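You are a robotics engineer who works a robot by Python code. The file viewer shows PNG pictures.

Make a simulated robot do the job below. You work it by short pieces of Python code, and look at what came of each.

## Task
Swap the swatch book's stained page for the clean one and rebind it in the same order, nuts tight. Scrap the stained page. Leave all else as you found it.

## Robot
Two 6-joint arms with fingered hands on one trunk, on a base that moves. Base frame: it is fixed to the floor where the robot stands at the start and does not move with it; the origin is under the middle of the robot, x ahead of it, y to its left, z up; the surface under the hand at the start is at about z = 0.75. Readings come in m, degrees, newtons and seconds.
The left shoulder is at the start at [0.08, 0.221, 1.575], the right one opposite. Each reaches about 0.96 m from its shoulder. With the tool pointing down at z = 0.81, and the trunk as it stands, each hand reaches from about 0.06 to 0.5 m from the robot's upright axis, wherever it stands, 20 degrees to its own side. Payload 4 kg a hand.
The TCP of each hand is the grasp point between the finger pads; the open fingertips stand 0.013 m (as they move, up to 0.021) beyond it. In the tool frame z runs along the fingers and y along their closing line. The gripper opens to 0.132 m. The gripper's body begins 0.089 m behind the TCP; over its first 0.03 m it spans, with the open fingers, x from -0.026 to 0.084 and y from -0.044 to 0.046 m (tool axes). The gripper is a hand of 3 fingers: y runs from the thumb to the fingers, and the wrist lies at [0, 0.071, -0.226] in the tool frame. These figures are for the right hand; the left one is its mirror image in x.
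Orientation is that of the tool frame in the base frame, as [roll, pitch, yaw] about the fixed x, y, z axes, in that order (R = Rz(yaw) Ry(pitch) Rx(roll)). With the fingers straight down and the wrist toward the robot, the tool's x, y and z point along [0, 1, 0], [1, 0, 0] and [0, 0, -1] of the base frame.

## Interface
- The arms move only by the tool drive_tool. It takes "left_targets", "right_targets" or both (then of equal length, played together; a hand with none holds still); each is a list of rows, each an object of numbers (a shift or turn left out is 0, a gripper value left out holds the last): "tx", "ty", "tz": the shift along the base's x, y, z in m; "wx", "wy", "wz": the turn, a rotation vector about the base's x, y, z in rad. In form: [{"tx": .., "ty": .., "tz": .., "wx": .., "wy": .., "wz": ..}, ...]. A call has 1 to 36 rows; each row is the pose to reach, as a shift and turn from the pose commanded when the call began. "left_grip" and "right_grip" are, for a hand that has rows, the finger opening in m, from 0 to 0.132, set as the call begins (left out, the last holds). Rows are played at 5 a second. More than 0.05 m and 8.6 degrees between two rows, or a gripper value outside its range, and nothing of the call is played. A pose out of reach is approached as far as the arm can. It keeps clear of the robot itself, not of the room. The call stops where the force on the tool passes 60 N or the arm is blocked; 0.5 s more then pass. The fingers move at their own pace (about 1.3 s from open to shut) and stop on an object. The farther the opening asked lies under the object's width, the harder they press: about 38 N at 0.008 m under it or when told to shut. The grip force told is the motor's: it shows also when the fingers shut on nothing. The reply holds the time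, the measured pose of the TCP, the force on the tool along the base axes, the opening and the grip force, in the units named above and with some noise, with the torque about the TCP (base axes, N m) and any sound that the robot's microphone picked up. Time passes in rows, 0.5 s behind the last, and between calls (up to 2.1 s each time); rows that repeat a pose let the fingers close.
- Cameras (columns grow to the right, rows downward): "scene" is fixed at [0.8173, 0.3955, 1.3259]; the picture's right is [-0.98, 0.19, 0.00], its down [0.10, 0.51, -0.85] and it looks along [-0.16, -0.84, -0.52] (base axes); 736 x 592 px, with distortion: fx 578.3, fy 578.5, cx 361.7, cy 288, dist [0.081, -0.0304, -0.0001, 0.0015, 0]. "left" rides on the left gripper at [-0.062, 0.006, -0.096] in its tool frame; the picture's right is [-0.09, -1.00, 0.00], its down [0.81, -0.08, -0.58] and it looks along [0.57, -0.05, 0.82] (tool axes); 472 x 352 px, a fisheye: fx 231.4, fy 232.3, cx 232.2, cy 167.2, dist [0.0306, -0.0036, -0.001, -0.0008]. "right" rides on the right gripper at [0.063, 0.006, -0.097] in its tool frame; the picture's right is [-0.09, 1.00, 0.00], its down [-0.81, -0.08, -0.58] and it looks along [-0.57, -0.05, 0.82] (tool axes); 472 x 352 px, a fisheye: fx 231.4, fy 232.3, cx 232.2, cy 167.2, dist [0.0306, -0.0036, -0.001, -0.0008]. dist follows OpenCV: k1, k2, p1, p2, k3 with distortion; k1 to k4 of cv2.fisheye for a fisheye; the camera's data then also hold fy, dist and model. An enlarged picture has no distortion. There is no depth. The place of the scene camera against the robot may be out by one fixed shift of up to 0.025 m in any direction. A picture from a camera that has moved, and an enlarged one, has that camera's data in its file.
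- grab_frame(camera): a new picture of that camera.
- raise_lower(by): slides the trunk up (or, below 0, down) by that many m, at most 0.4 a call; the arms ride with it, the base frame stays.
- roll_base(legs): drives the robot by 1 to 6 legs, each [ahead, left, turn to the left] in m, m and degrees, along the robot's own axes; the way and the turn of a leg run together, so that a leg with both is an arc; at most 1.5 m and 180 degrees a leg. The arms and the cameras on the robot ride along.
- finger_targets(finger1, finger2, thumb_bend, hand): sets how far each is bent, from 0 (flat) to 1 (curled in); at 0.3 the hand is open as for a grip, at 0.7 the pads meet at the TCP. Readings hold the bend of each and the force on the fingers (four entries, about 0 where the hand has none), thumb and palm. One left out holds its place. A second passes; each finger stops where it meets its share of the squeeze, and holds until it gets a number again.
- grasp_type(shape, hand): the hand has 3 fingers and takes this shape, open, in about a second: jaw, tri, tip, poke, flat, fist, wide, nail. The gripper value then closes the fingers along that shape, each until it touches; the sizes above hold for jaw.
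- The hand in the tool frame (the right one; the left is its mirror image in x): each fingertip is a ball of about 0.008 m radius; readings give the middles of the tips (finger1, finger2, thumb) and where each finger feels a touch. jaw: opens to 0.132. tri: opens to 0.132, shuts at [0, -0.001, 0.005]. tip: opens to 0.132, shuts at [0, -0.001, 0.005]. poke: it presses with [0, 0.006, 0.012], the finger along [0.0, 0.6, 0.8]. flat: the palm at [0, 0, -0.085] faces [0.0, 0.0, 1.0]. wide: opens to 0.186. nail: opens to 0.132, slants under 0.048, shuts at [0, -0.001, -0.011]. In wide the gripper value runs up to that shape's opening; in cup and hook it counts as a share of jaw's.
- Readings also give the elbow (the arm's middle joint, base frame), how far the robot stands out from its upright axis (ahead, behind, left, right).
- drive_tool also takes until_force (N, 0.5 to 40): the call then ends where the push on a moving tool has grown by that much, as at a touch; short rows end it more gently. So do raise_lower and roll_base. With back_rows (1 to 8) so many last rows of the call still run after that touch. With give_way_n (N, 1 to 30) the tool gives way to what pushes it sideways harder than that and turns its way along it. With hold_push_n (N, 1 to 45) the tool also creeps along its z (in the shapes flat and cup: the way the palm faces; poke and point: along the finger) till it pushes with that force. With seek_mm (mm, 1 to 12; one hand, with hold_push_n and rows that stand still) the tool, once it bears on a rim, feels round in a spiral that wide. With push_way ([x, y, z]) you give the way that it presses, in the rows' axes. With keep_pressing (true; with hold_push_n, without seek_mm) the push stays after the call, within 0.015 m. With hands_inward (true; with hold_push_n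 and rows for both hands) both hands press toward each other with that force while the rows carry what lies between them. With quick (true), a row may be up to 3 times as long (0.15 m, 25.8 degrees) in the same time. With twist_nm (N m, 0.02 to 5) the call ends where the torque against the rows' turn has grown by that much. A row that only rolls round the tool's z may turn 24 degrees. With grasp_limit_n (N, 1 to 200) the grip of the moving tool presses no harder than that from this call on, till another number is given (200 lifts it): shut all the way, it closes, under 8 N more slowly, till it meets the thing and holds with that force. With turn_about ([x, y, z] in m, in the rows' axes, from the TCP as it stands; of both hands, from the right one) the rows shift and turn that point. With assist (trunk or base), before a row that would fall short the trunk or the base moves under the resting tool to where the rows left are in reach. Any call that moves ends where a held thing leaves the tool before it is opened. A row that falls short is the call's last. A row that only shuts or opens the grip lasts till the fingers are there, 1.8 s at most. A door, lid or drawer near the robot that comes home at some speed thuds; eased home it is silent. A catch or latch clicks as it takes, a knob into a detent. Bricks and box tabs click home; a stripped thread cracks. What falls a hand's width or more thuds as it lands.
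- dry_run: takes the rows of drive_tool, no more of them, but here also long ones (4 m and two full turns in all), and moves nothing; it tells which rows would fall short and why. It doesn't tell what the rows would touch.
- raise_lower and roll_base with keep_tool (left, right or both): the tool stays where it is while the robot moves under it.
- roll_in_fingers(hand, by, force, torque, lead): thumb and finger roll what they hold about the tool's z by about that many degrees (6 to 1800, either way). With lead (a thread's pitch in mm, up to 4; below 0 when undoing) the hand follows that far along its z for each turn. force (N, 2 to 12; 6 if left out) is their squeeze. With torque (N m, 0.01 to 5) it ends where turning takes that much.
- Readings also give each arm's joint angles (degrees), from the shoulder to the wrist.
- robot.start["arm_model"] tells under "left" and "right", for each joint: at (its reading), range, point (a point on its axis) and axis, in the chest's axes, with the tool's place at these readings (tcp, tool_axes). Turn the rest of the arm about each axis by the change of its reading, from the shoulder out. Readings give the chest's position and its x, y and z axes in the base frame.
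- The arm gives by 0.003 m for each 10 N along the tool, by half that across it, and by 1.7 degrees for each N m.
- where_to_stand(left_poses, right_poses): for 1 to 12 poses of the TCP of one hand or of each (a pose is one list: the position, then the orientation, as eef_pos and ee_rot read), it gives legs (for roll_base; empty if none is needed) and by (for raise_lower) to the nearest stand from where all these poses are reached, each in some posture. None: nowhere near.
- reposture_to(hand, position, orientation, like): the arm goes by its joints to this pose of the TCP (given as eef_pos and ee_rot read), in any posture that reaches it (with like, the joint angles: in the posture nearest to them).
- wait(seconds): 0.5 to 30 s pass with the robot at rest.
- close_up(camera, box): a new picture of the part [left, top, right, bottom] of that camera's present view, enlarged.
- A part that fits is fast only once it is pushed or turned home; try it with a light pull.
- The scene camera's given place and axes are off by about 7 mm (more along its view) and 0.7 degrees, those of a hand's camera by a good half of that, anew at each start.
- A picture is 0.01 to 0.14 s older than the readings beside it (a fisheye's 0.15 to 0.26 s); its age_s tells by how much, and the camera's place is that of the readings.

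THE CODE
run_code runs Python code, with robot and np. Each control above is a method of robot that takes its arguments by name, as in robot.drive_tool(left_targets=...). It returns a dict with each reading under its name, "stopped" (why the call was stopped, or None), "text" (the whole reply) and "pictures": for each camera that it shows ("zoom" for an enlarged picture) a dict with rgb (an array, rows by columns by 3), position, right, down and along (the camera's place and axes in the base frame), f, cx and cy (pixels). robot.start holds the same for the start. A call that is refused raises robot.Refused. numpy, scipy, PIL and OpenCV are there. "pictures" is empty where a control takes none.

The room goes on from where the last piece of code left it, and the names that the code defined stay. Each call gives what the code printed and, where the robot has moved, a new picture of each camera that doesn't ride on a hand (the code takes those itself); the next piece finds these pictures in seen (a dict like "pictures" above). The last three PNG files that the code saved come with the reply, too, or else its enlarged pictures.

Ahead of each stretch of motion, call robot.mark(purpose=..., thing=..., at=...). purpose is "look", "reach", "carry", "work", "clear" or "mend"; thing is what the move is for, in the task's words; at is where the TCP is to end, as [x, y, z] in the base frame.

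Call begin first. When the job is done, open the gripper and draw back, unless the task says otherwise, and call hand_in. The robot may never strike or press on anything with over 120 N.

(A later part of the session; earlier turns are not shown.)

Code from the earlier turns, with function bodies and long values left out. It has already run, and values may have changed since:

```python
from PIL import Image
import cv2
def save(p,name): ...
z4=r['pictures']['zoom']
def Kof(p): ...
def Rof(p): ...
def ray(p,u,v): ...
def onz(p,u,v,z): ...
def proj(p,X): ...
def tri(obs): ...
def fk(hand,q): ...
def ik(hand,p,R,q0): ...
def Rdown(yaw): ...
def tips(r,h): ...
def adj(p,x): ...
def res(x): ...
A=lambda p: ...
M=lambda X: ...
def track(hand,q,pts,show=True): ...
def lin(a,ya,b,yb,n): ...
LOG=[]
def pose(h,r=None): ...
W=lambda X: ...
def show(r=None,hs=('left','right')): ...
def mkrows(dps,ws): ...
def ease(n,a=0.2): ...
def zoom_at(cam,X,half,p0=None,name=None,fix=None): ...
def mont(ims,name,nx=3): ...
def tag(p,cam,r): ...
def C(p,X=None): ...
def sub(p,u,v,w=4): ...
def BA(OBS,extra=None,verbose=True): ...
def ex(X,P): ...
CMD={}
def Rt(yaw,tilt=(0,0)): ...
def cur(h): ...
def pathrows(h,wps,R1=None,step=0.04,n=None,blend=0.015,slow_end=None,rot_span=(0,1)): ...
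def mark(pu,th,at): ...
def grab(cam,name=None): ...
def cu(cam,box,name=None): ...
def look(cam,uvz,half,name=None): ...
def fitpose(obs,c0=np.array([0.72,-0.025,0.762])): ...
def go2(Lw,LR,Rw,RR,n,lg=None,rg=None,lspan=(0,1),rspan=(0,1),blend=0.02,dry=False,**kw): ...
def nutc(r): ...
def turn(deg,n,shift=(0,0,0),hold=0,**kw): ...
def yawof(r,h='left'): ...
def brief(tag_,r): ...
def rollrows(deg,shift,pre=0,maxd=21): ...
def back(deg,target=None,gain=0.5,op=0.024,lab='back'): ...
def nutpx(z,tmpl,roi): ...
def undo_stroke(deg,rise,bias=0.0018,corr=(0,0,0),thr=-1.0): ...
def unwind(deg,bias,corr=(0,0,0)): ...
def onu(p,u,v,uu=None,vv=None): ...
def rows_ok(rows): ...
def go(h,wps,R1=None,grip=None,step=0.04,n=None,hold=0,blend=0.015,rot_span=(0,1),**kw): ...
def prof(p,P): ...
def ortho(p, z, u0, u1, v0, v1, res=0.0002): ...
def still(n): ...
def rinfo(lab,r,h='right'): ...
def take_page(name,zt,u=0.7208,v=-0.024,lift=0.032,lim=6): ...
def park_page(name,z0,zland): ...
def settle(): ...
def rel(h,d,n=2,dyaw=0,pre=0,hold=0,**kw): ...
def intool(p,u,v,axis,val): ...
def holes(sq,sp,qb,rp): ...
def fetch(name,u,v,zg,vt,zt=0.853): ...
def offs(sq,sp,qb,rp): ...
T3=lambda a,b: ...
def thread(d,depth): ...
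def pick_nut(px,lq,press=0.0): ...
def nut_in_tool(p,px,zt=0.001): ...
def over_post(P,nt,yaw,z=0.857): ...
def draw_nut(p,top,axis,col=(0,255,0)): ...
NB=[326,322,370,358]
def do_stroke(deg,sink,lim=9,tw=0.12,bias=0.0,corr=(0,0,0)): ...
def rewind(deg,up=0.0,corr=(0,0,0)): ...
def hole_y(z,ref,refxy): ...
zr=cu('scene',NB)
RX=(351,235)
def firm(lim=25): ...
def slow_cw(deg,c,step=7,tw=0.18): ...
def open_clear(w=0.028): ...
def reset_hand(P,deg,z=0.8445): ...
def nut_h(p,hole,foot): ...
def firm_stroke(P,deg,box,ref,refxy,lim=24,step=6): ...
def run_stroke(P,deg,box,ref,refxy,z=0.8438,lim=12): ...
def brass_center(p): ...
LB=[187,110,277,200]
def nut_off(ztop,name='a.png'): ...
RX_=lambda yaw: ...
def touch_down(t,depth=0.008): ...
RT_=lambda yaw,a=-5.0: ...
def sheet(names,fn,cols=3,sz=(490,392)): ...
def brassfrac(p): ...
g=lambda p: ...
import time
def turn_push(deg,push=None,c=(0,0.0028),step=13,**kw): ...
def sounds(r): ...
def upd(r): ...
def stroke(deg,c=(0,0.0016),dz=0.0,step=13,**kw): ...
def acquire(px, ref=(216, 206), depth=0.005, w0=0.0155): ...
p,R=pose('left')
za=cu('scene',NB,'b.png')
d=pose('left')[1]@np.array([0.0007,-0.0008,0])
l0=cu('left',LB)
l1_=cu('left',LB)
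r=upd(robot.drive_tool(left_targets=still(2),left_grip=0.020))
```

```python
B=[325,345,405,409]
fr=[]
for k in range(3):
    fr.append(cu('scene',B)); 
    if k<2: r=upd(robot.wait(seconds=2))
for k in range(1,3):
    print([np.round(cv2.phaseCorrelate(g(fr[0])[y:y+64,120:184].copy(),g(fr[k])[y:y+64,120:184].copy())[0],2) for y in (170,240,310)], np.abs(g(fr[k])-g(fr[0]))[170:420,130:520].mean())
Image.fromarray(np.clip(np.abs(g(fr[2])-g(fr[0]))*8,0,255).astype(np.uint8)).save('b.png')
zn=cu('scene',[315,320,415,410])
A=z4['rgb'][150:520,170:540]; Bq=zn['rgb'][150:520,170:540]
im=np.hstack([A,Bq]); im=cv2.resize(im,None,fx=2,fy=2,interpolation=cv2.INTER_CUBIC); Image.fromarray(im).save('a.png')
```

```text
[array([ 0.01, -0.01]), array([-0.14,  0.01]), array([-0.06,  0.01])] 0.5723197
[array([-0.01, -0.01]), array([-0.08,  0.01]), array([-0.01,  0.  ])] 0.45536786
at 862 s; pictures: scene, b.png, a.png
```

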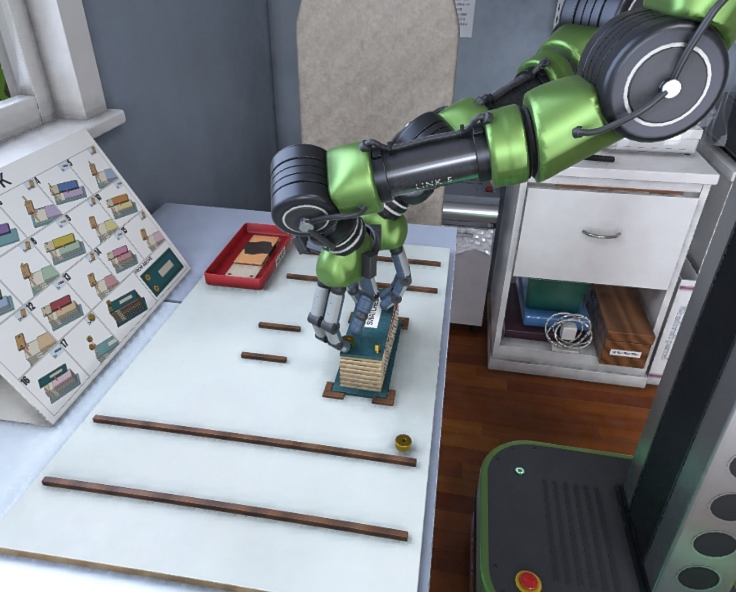

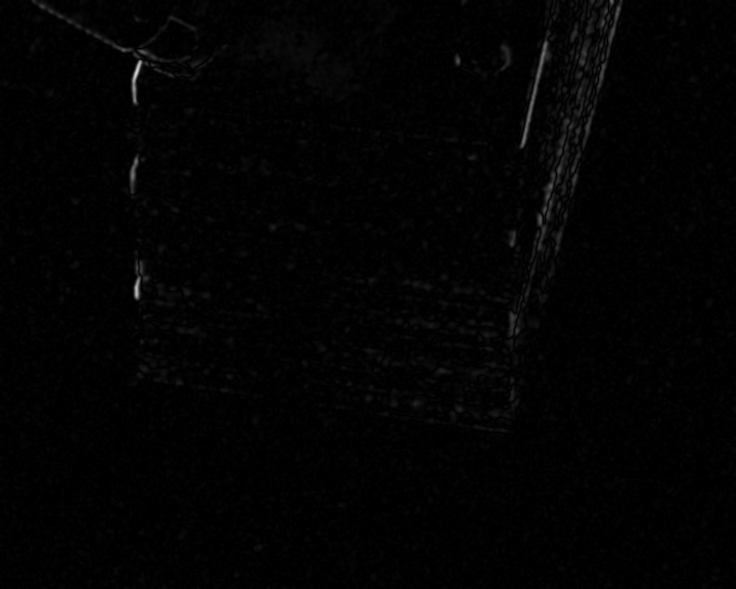

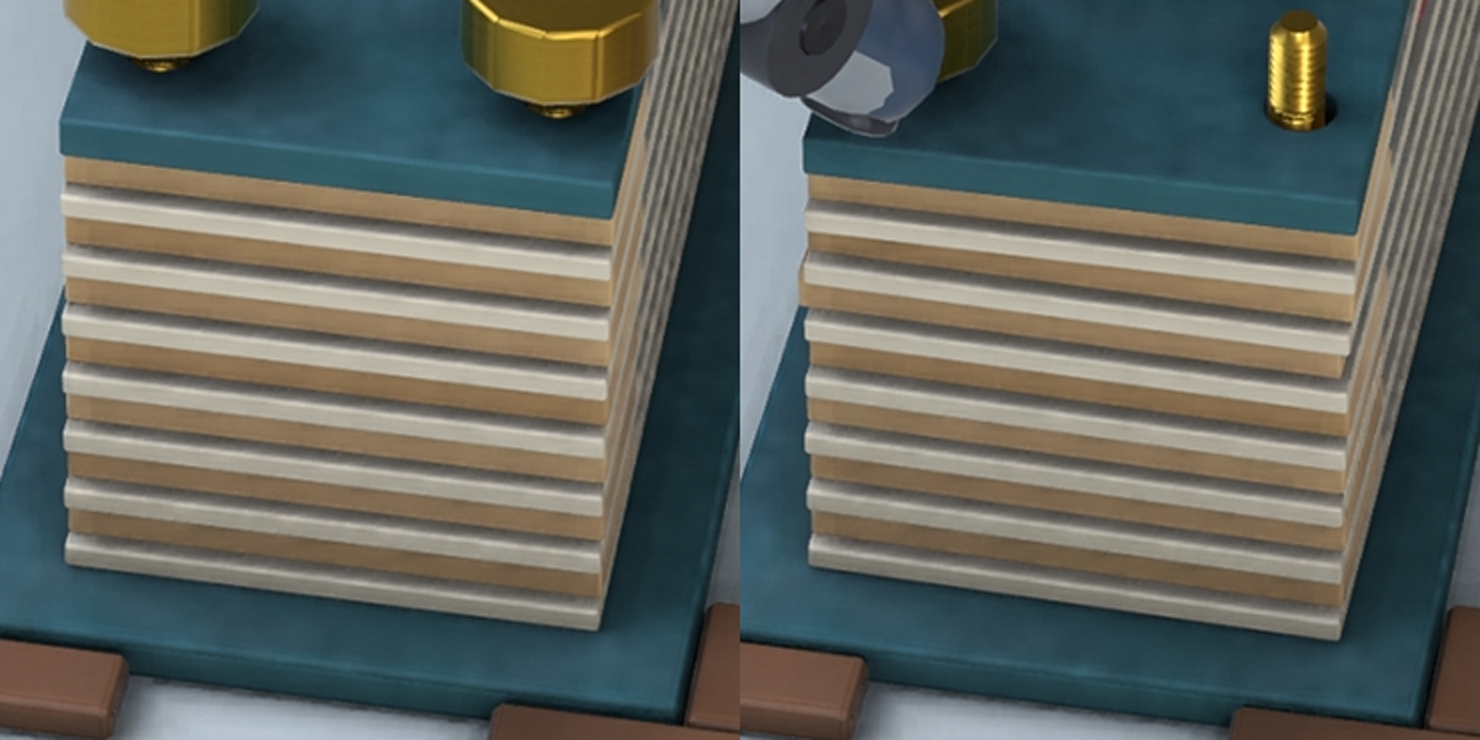

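```python
prev=cu('scene',B)
for k in range(4):
    t0=time.time(); r=upd(robot.wait(seconds=6)); dt=time.time()-t0
    cur=cu('scene',B); dd=np.abs(g(cur)-g(prev)); print(r['t'],'wall per s %.2f'%(dt/6),'diff mean %.2f max %.1f'%(dd[60:440,110:620].mean(),dd[90:440,110:620].max())); prev=cur
Image.fromarray(np.clip(dd*8,0,255).astype(np.uint8)).save('b.png')
```

```text
870.5 wall per s 11.35 diff mean 1.06 max 26.3
876.8 wall per s 11.86 diff mean 0.96 max 26.9
883.1 wall per s 12.22 diff mean 0.57 max 21.1
889.4 wall per s 11.85 diff mean 0.62 max 20.4
at 890 s; pictures: scene, b.png
```

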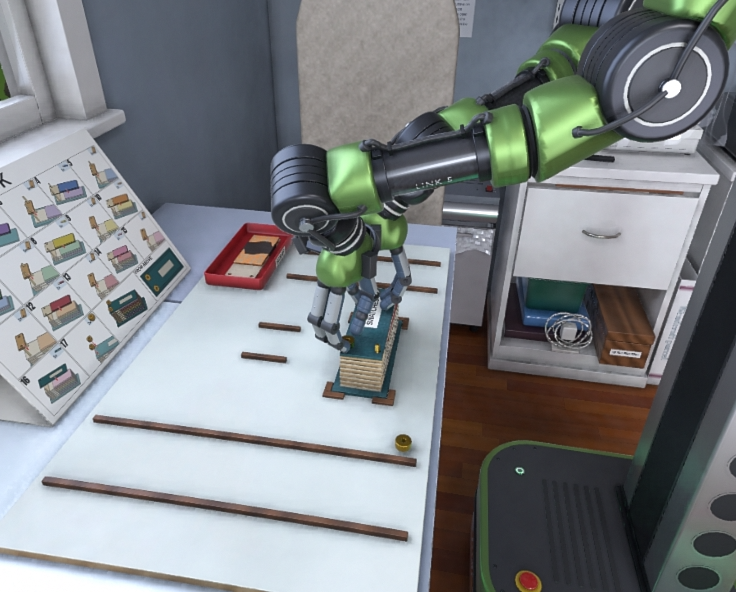

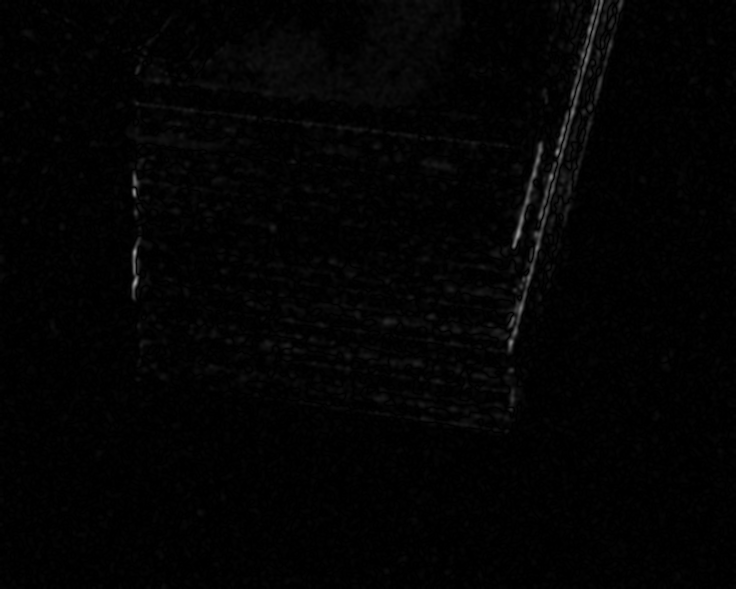

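```python
mark('mend','far nut (ease it off the cover)',[0.7413,0.046,0.8445])
t=nut_off(0.8425,'b.png')
CMD.clear(); now=M(pose('left')[0]); print(now)
d=np.array([0.7414,0.0447,0.8445])-now; print(d)
r=upd(robot.drive_tool(left_targets=mkrows([W(d*[1,1,0.4]),W(d)],[[0,0,0]]*2),left_grip=0.023,grasp_limit_n=2.5)); rinfo('down',r,'left')
t=nut_off(0.8425,'a.png')
```

```text
nut px 209 201 w 176 tool mm [0.6 4.1 7.1]
[0.7409 0.0433 0.8496]
[ 0.0005  0.0014 -0.0051]
down t 890.8 [0.7418 0.0466 0.8413] yaw 150.0 F [ 0.3 -1.3  5.9] w 0.0231 [0.0, 0.0, 3.5] [[-0.0123, 0.019, 0.005], [0.012, 0.0188, 0.0062], [0.0005, -0.02, 0.0046]] [None, None, [-0.0003, -0.0204, 0.013]] 
nut px 223 227 w 186 tool mm [-1.5  0.8 -1.2]
at 891 s; pictures: scene, b.png, a.png
```

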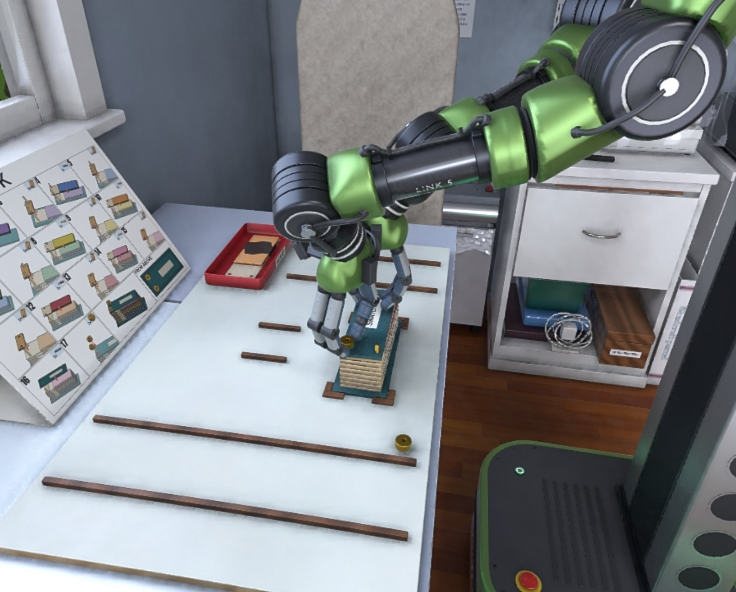

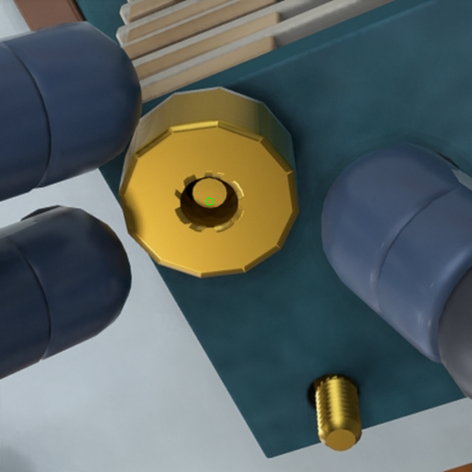

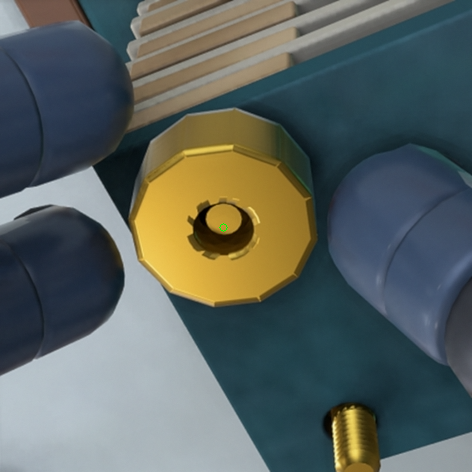

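```python
r=upd(robot.drive_tool(left_targets=mkrows([[0,0,0.003]],[[0,0,0]]))); rinfo('up',r,'left')
t0=time.time(); r=upd(robot.drive_tool(left_targets=still(3),left_grip=0.008,grasp_limit_n=2.5)); rinfo('grip',r,'left'); print(nutc(r),r['left_finger_force'],'wall %.1f'%(time.time()-t0))
l0=cu('left',LB)
if nutc(r)[1]>0.0135 and r['left_wrist_force'][2]<4:
    r=stroke(100,c=(0,0.002),step=12.5)
l1_=cu('left',LB); mont([l0,l1_],'a.png',2)
```

```text
up t 894.1 [0.7418 0.0457 0.8435] yaw 149.9 F [-0.1 -0.9  5.6] w 0.0226 [0.0, 0.0, 0.1] [[-0.0123, 0.019, 0.005], [0.012, 0.0188, 0.0062], [0.0002, -0.0214, 0.0033]] None 
grip t 895.4 [0.7418 0.0459 0.8408] yaw 149.9 F [-0.6 -0.9  2.8] w 0.0133 [0.3, 0.8, 3.7] [[-0.0116, 0.0142, 0.005], [0.0115, 0.0138, 0.0054], [0.0002, -0.0153, 0.0034]] [None, [0.0079, 0.0074, 0.0051], [-0.0001, -0.0136, 0.0112]] 
(array([-0.0003,  0.0016]), np.float64(0.016930648277520163)) 2.0 wall 13.6
turn t 897.5 [0.7447 0.0469 0.8427] yaw 250.0 F [-1.1  1.   0.8] w 0.0123 [0.9, 1.4, 0.3] [[-0.0122, 0.0128, 0.0052], [0.0115, 0.0138, 0.0054], [0.0001, -0.0139, 0.0029]] [[-0.0076, 0.0093, 0.005], [0.0098, 0.0109, 0.0084], None] 
   T [0.0, 0.01, -0.05] motor 2.7 rad 16.2 [0.1 2.3]
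at 897 s; pictures: scene, a.png
```

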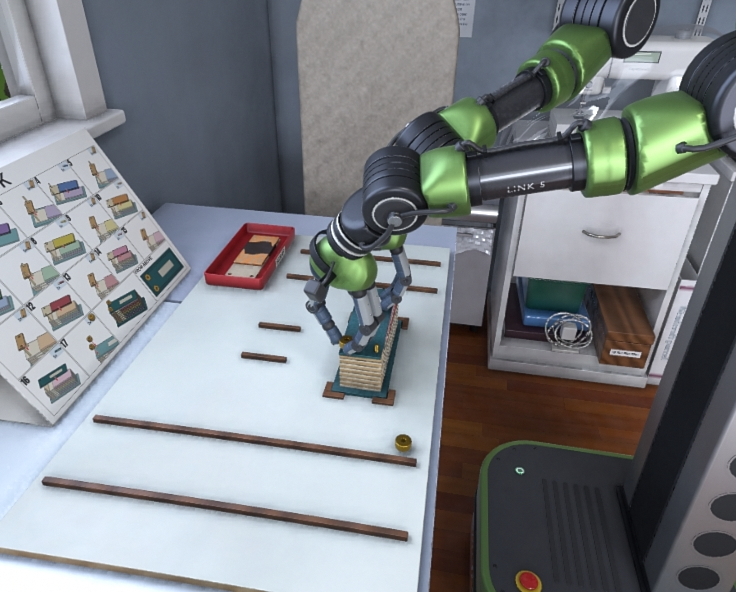

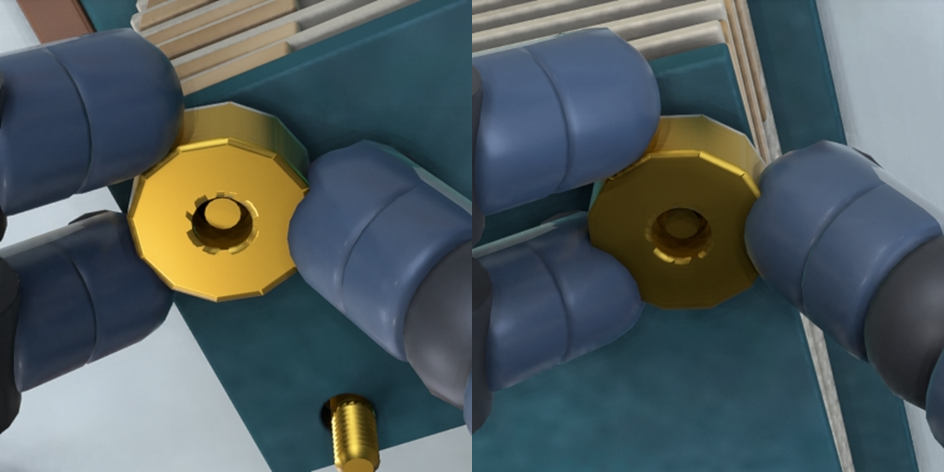

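```python
def rew(deg,up=0.002,corr=(0,0)):
    r=upd(robot.drive_tool(left_targets=rollrows(deg,(corr[0],corr[1],0),pre=1) if not up else mkrows([[0,0,up*0.7]]+[W([corr[0]*k,corr[1]*k,0])+np.array([0,0,up*u]) for k,u in zip((0.2,0.4,0.6,0.8,1),(1,1,1,0.7,0.3))],[[0,0,0]]+[[0,0,np.radians(deg)*k] for k in (0.2,0.4,0.6,0.8,1)]),left_grip=0.022)); rinfo('back',r,'left'); return r
def soft_stroke(deg,lim=2.5,w=0.008,c=(0,0.002)):
    r=upd(robot.drive_tool(left_targets=still(3),left_grip=w,grasp_limit_n=lim)); rinfo('grip',r,'left'); print('   rad %.1f'%(nutc(r)[1]*1000),(nutc(r)[0]*1000).round(1),'motor',r['left_finger_force'])
    l0=cu('left',LB)
    if not(nutc(r)[1]>0.0135 and r['left_wrist_force'][2]<5): return r,l0,l0,False
    t0=time.time(); ts=r['t']; r=stroke(deg,c=c,step=12.5); print('   wall per s %.1f'%((time.time()-t0)/(r['t']-ts)))
    return r,l0,cu('left',LB),True
ims=[]
for k in range(2):
    r=rew(-100,corr=(-0.0028,-0.0012))
    r,a,b,ok=soft_stroke(100); ims+=[a,b]
    if not ok: break
mont(ims,'a.png',2)
```

```text
back t 899.3 [0.7465 0.0441 0.8452] yaw 150.0 F [13.7 -5.5  7.3] w 0.0216 [0.0, 0.1, 0.1] [[-0.0129, 0.019, 0.0056], [0.0119, 0.0191, 0.005], [-0.0001, -0.0165, 0.0023]] None 
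grip t 901.0 [0.7434 0.0446 0.8451] yaw 149.7 F [ 7.4 -1.5  4.9] w 0.0084 [0.0, 0.1, 3.9] [[-0.0115, 0.0094, 0.0047], [0.0117, 0.0132, 0.0035], [-0.0002, -0.0093, 0.0026]] [None, None, [0.0042, -0.0129, 0.0051]] 
   rad 13.7 [1.2 4.3] motor 3.2
turn t 902.6 [0.7473 0.0461 0.8462] yaw 180.6 F [4.2 0.6 2.4] w 0.0079 [0.0, 0.2, 0.6] [[-0.012, 0.012, 0.0056], [0.011, 0.0145, 0.0056], [0.0004, -0.013, 0.0045]] [None, None, [0.005, -0.0137, 0.0136]] stopped in row 5 (left hand): the held thing left the tool; the commanded pose is now the measured one
   T [0.02, -0.11, 0.12] motor 0.1 rad 15.7 [0.6 2.7]
   wall per s 16.4
back t 904.7 [0.7407 0.0454 0.8469] yaw 81.0 F [ 0.4 -0.4  1.7] w 0.0217 [0.0, 0.0, 0.0] [[-0.0118, 0.019, 0.0045], [0.012, 0.0194, 0.0055], [0.0005, -0.0215, 0.005]] None 
grip t 906.0 [0.7439 0.0453 0.8469] yaw 80.7 F [-0.1  0.7  0.4] w 0.0108 [0.0, 0.1, 0.0] [[-0.0115, 0.0121, 0.0048], [0.0126, 0.0119, 0.005], [0.0001, -0.0134, 0.0042]] None 
   rad 15.6 [0.5 2.2] motor 2.6
turn t 908.5 [0.7447 0.0415 0.8467] yaw 180.8 F [0.1 0.  3.6] w 0.0113 [0.0, 0.2, 0.2] [[-0.0122, 0.0111, 0.0047], [0.0118, 0.0144, 0.0037], [0.0001, -0.0134, 0.0042]] None 
   T [0.03, 0.04, 0.03] motor 2.8 rad 15.9 [1.2 2.5]
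   wall per s 15.6
at 909 s; pictures: scene, a.png
```

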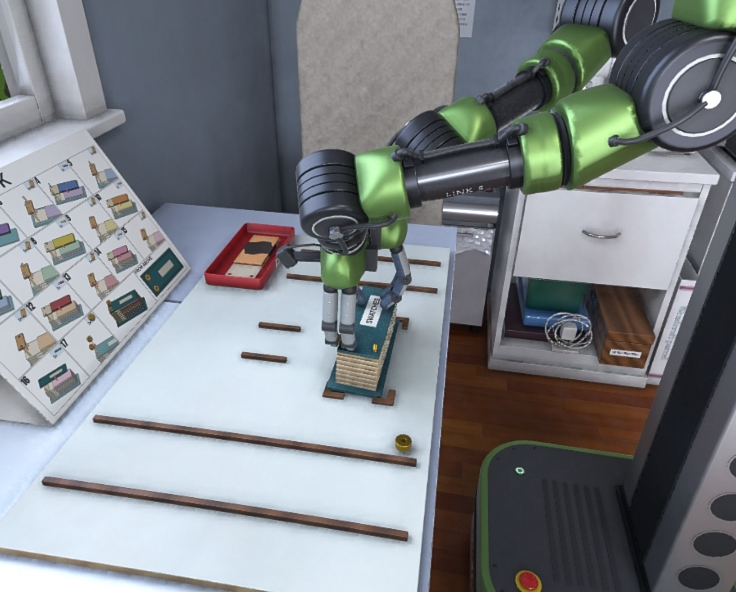

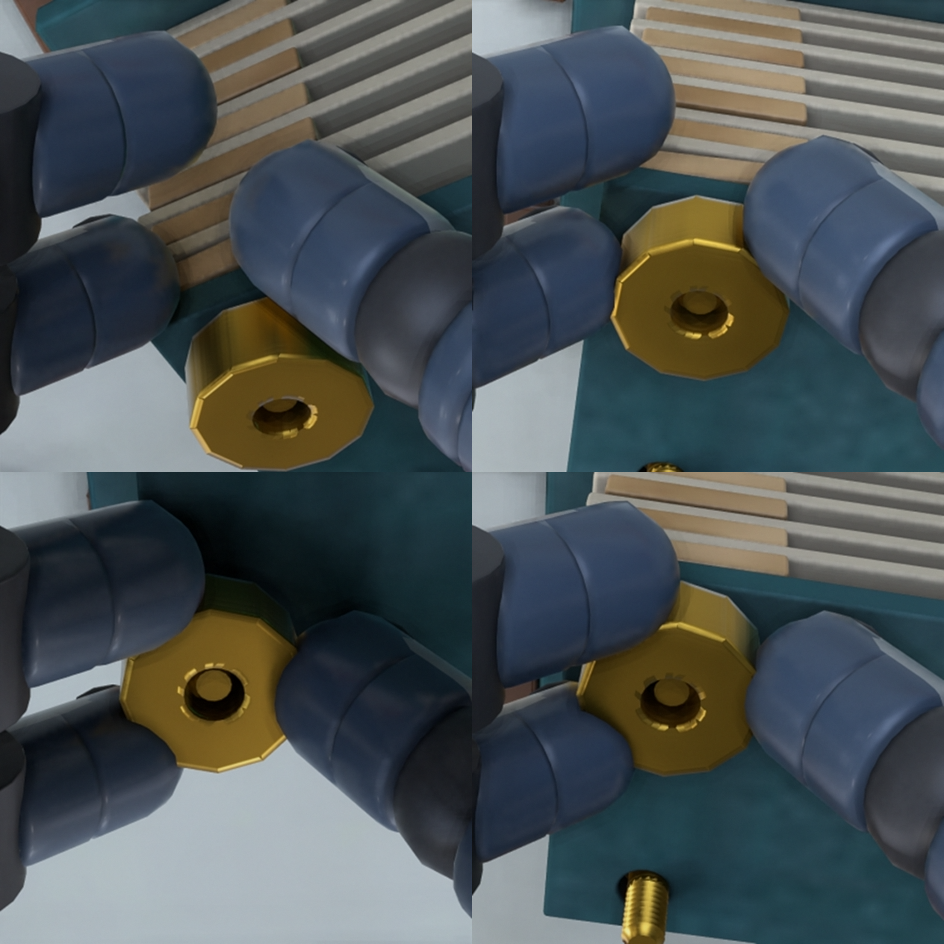

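```python
zn=cu('scene',[315,320,415,410],'a.png'); cu('scene',[330,270,430,350],'b.png'); p=grab('right'); save(p,'c.png'); r=settle(); rinfo('L',r,'left'); rinfo('R',r,'right')
```

```text
L t 913.0 [0.7446 0.042  0.8465] yaw 180.8 F [-1.4  0.4  7.8] w 0.0113 [0.0, 0.3, 0.1] [[-0.0121, 0.0104, 0.0051], [0.0117, 0.0163, 0.006], [0.0001, -0.0134, 0.0042]] None 
R t 913.0 [ 0.722 -0.057  0.848] yaw 280.0 F [ 0.6 -0.7  1.4] w 0.0197 [0.0, 0.0, 0.2] [[0.0115, 0.0184, 0.0065], [-0.0123, 0.0174, 0.0048], [0.0005, -0.0193, 0.0046]] None
at 913 s; pictures: scene, a.png, b.png, c.png
```

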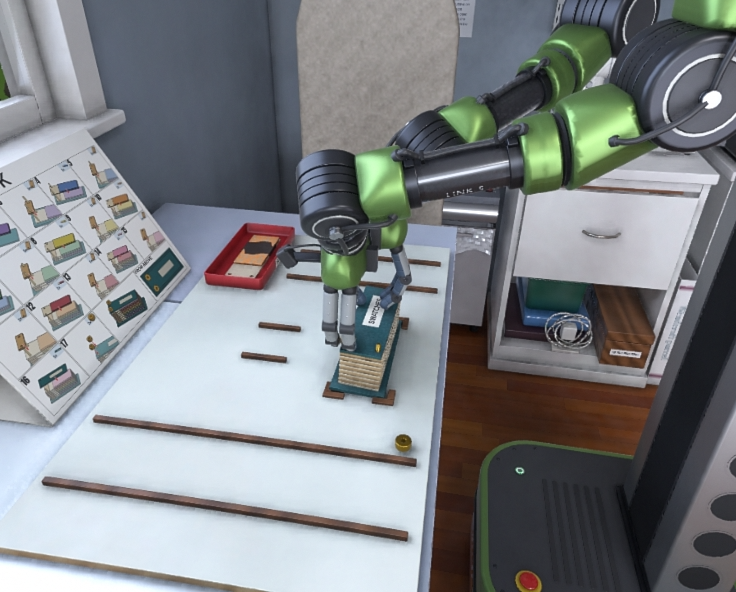

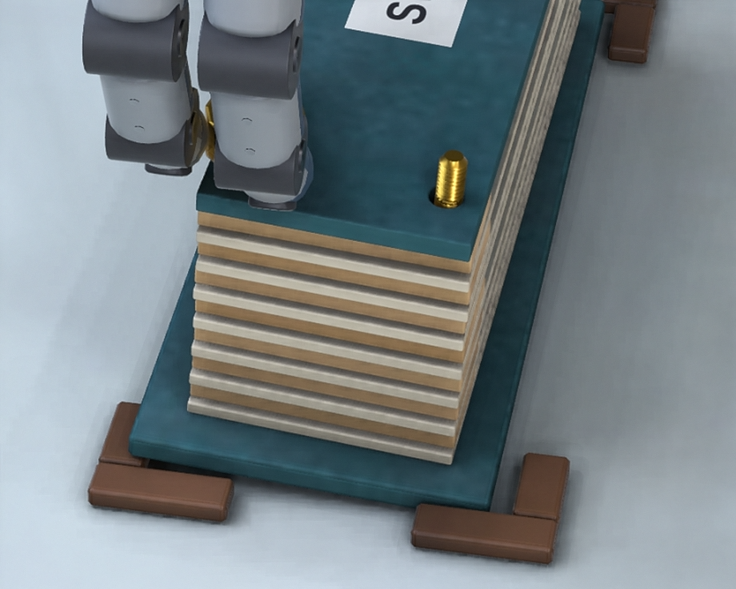

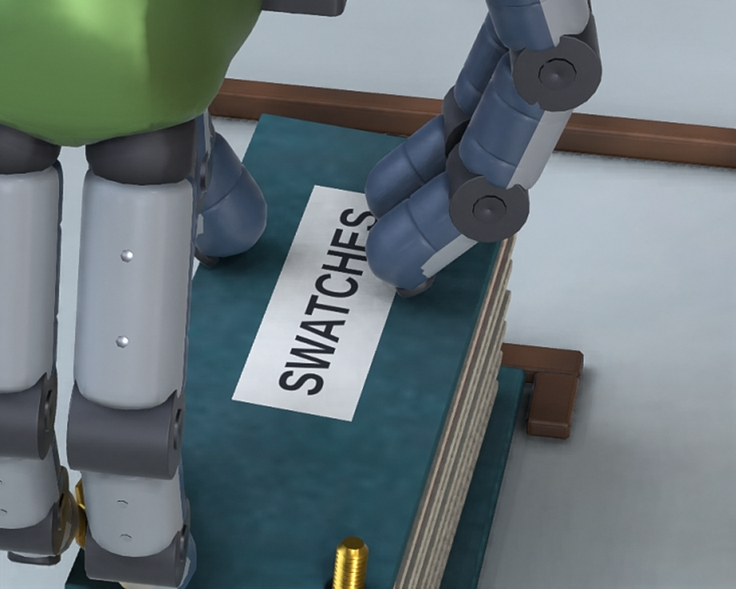

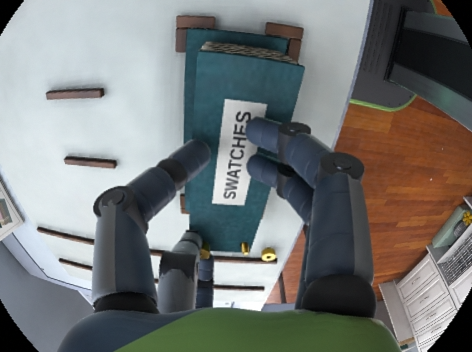

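```python
mark('mend','swatch book (back into its blocks)',[0.7165,0.043,0.792])
r=upd(robot.drive_tool(left_targets=mkrows([[0,0,0.002],[0,0,0.008]],[[0,0,0]]*2),left_grip=0.024,grasp_limit_n=200)); CMD.clear(); now=M(pose('left')[0])
r=go('left',[[now[0],now[1],0.868],[0.7175,0.043,0.872],[0.7175,0.043,0.835]],RX_(255),grip=0.085,n=12,blend=0.012,rot_span=(0.1,0.72))
r=settle(); rinfo('straddle',r,'left')
p,R=pose('left'); print([M(p+R@np.array(T)) for T in r['left_fingertips']])
zn=cu('scene',[305,320,415,410],'a.png')
```

```text
Traceback (most recent call last):
  File "code198", line 4, in <module>
    r=go('left',[[now[0],now[1],0.868],[0.7175,0.043,0.872],[0.7175,0.043,0.835]],RX_(255),grip=0.085,n=12,blend=0.012,rot_span=(0.1,0.72))
  File "code46", line 7, in go
    rows,end=pathrows(h,wps,R1,step,n,blend,rot_span=rot_span)
             ~~~~~~~~^^^^^^^^^^^^^^^^^^^^^^^^^^^^^^^^^^^^^^^^^
  File "code18", line 12, in pathrows
    p0,R0_=cur(h); P=[p0]+[W(w) for w in wps]
           ~~~^^^
TypeError: 'dict' object is not callable
at 914 s; pictures: scene
```

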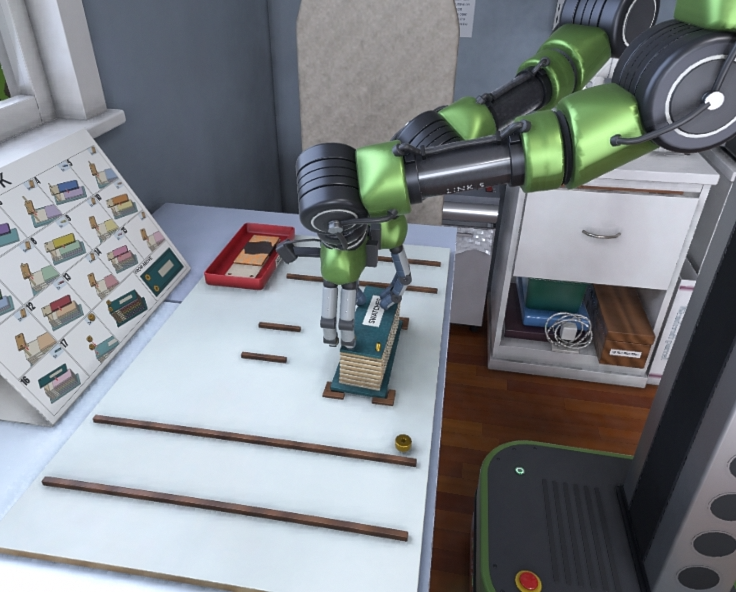

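```python
def cur(h): return CMD[h] if h in CMD else pose(h)
CMD.clear(); now=M(pose('left')[0])
r=go('left',[[now[0],now[1],0.868],[0.7175,0.043,0.870]],RX_(255),grip=0.055,n=10,blend=0.012,rot_span=(0.1,1.0))
r=go('left',[[0.7175,0.043,0.866],[0.7175,0.043,0.84]],None,grip=0.086,n=5,blend=0.002)
p,R=pose('left'); print([M(p+R@np.array(T)) for T in r['left_fingertips']])
zn=cu('scene',[305,320,415,410],'a.png')
```

```text
t 917.7 stopped: None
  left uvz [0.7169 0.0432 0.8697] rpy [ 178.7    0.1 -105.2] F [-1.   1.1  0.2] T [0.   0.02 0.02] w 0.0538 ff 0.0 [0.0, 0.0, 0.1, 0.0, 0.0, 0.0] q [2.2, -9.2, 0.0, 91.6, 14.5, -45.7, 156.3]
t 919.0 stopped: None
  left uvz [0.7167 0.0426 0.8398] rpy [ 178.7    0.1 -105.2] F [ 0.5  0.4 -0.1] T [-0.02  0.    0.  ] w 0.0865 ff 0.1 [0.0, 0.0, 0.1, 0.1, 0.0, 0.0] q [2.2, -7.9, 0.0, 85.2, 16.0, -40.8, 154.3]
[array([0.6703, 0.067 , 0.8347]), array([0.6645, 0.0439, 0.8361]), array([0.7663, 0.0284, 0.8337])]
at 919 s; pictures: scene, a.png
```

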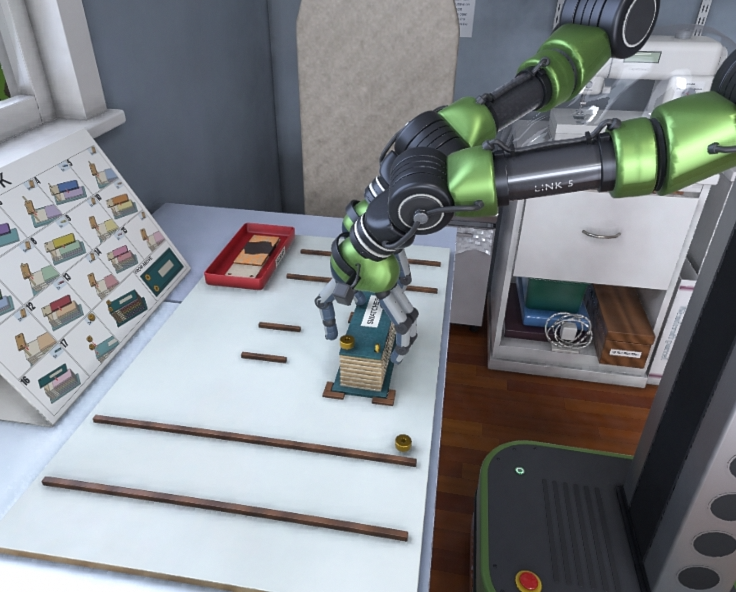

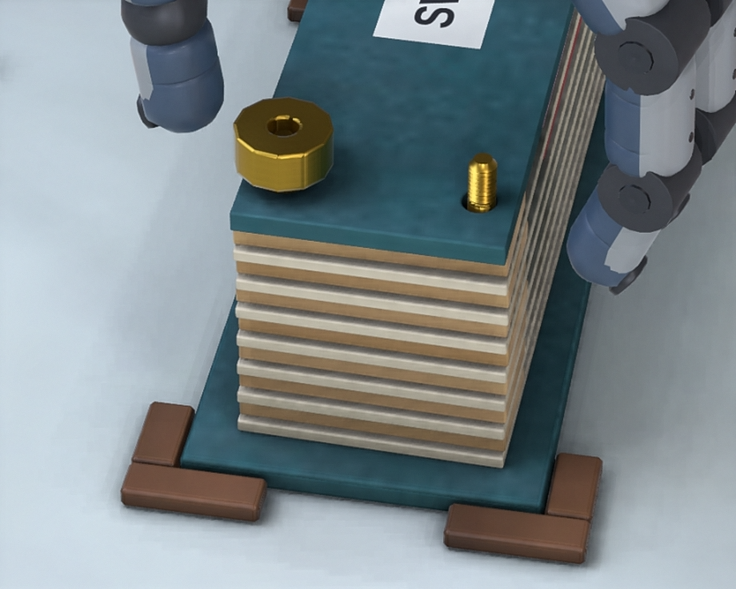

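```python
p=grab('right'); save(p,'c.png')
X=M(onz(C(look('scene',[0.6497,0.1495,0.775],20)),376,314,0.7757)); print(X)
mark('reach','near nut',[0.651,0.1505,0.777])
r=go('left',[[0.7175,0.043,0.868]],None,n=3)
r=go('left',[[0.70,0.075,0.868],[0.660,0.135,0.845],[0.651,0.1503,0.812],[0.651,0.1503,0.790]],RX_(265),grip=0.0215,n=12,blend=0.02)
r=settle(); rinfo('hover',r,'left')
t=nut_off(0.7757,'a.png'); sq_=look('scene',[0.6497,0.1495,0.775],24,'b.png')
```

```text
[0.6486 0.1521 0.7757]
t 920.1 stopped: None
  left uvz [0.7174 0.0449 0.8676] rpy [ 178.7    0.2 -105.2] F [-0.3 -0.4 -0.1] T [ 0.02 -0.02 -0.01] w 0.0865 ff 0.0 [0.0, 0.0, 0.1, 0.0, 0.0, 0.0] q [2.3, -9.1, 0.0, 91.1, 14.7, -45.4, 156.0]
t 923.0 stopped: None
  left uvz [0.6495 0.1487 0.7905] rpy [178.5   0.1 -95.2] F [-0.8 -0.2 -0.2] T [0.   0.02 0.  ] w 0.0205 ff 0.1 [0.0, 0.0, 0.1, 0.0, 0.1, 0.0] q [23.7, -11.4, 0.0, 79.4, 29.8, -36.6, 132.2]
hover t 923.5 [0.6497 0.1488 0.7906] yaw 264.8 F [-0.6  0.3 -0.5] w 0.0205 [0.1, 0.0, 0.0] [[-0.0117, 0.0195, 0.0056], [0.0118, 0.0192, 0.0055], [-0.0004, -0.0191, 0.004]] None 
nut px 218 153 w 171 tool mm [-2.3 -0.9 14.9]
at 923 s; pictures: scene, c.png, a.png, b.png
```

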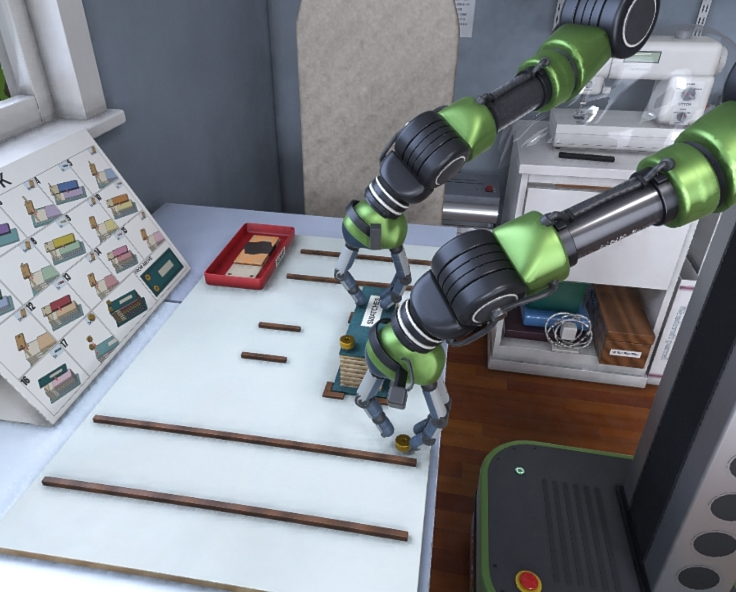

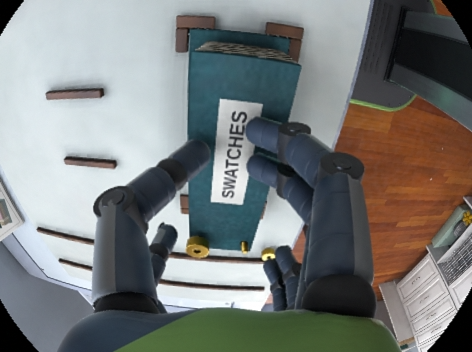

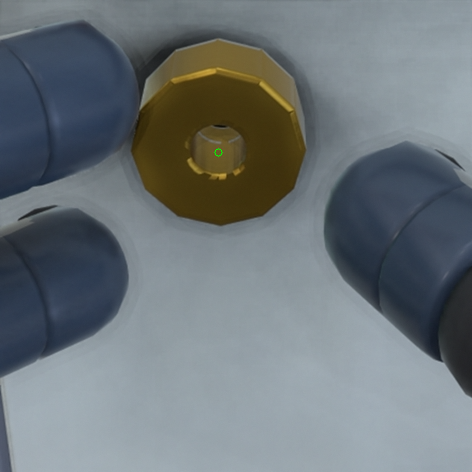

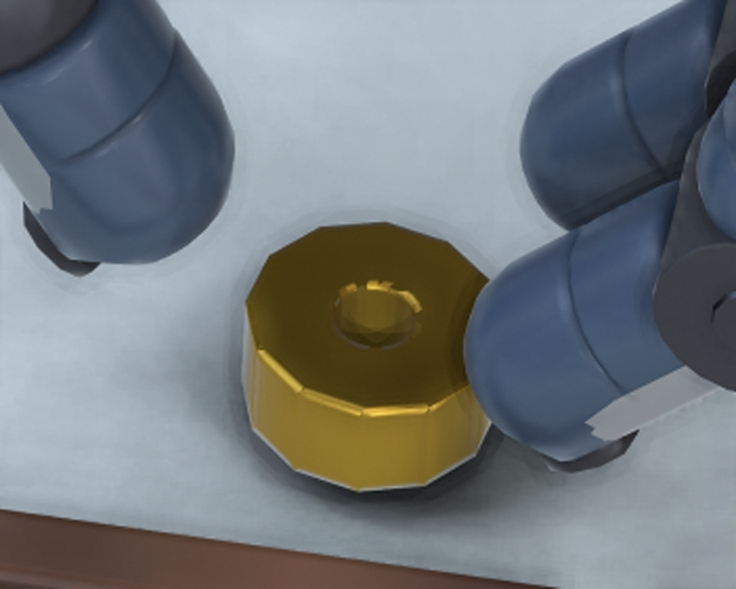

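```python
Rl=pose('left')[1]; d=Rl@np.array([-0.0019,-0.0012,0]); d[2]=0
rows=mkrows([d*0.8+[0,0,-0.003],d+[0,0,-0.0075],d+[0,0,-0.011],d+[0,0,-0.013],d+[0,0,-0.0145],d+[0,0,-0.016]],[[0,0,0]]*6)
r=upd(robot.drive_tool(left_targets=rows,until_force=2.0)); CMD.clear(); rinfo('down',r,'left')
t=nut_off(0.7757,'a.png'); sq_=look('scene',[0.6497,0.1495,0.775],24,'b.png')
```

```text
down t 925.4 [0.6534 0.1513 0.7779] yaw 264.8 F [-0.4 -1.9 -0.1] w 0.0205 [1.8, 0.0, 0.0] [[-0.0119, 0.0177, 0.0054], [0.0118, 0.0192, 0.0055], [-0.0004, -0.0191, 0.004]] [[-0.0176, 0.0188, 0.0082], None, None] stopped in row 6 (left hand): the force on the tool changed by as much as was asked; the commanded pose now lies on the row's line, as far along as the tool got
nut px 200 222 w 185 tool mm [1.  3.2 2.2]
at 925 s; pictures: scene, a.png, b.png
```

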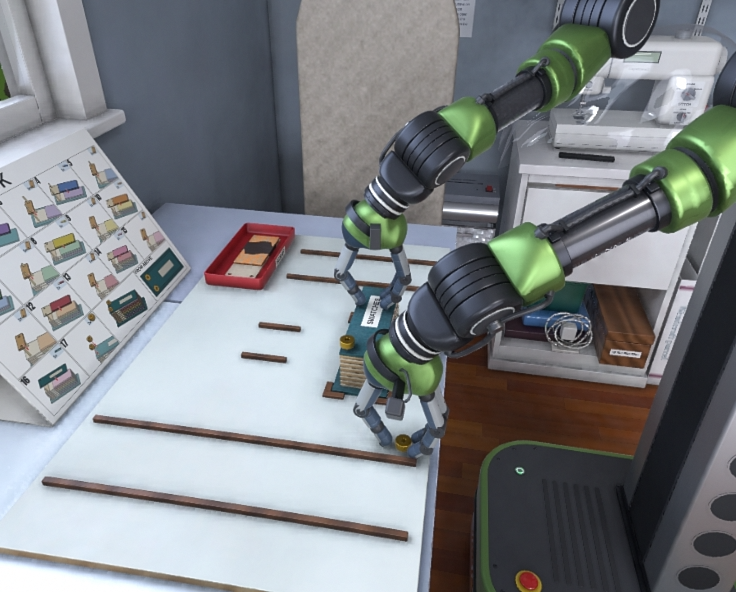

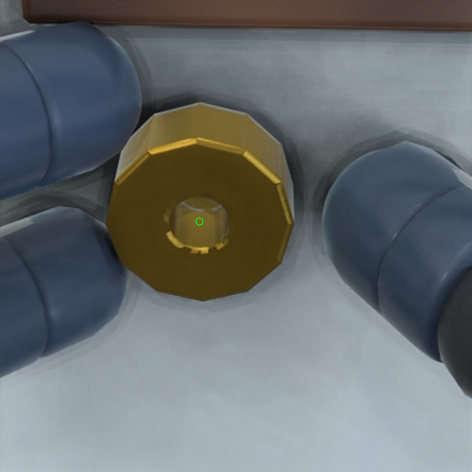

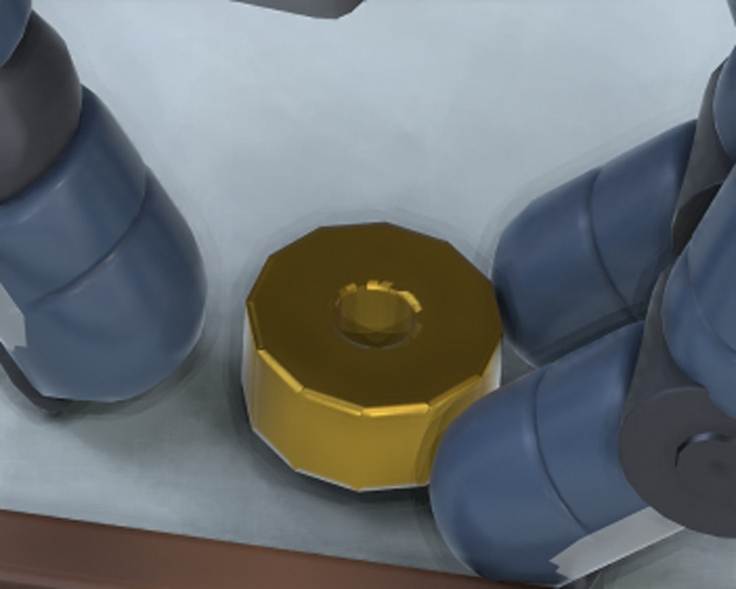

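```python
Rl=pose('left')[1]; d=Rl@np.array([0.0011,0.0008,0]); d[2]=0
r=upd(robot.drive_tool(left_targets=mkrows([d]*4,[[0,0,0]]*4),left_grip=0.008,grasp_limit_n=3)); rinfo('grip',r,'left'); print(nutc(r),r['left_finger_force'],r['left_mean force'])
a_=cu('left',LB,'a.png'); sq_=look('scene',[0.6497,0.1495,0.775],24,'b.png')
```

```text
grip t 926.4 [0.6511 0.1507 0.7771] yaw 264.8 F [ 0.   0.  -0.5] w 0.0144 [0.6, 1.2, 2.1] [[-0.0114, 0.014, 0.0056], [0.0118, 0.0132, 0.0043], [-0.0001, -0.0156, 0.0028]] [[-0.0069, 0.0088, 0.0034], [0.0074, 0.0101, 0.0046], [0.0004, -0.0071, 0.0035]] 
(array([-0.0002,  0.0013]), np.float64(0.0169101155920609)) 2.9 [0.09, -0.51, -0.04]
at 926 s; pictures: scene, a.png, b.png
```

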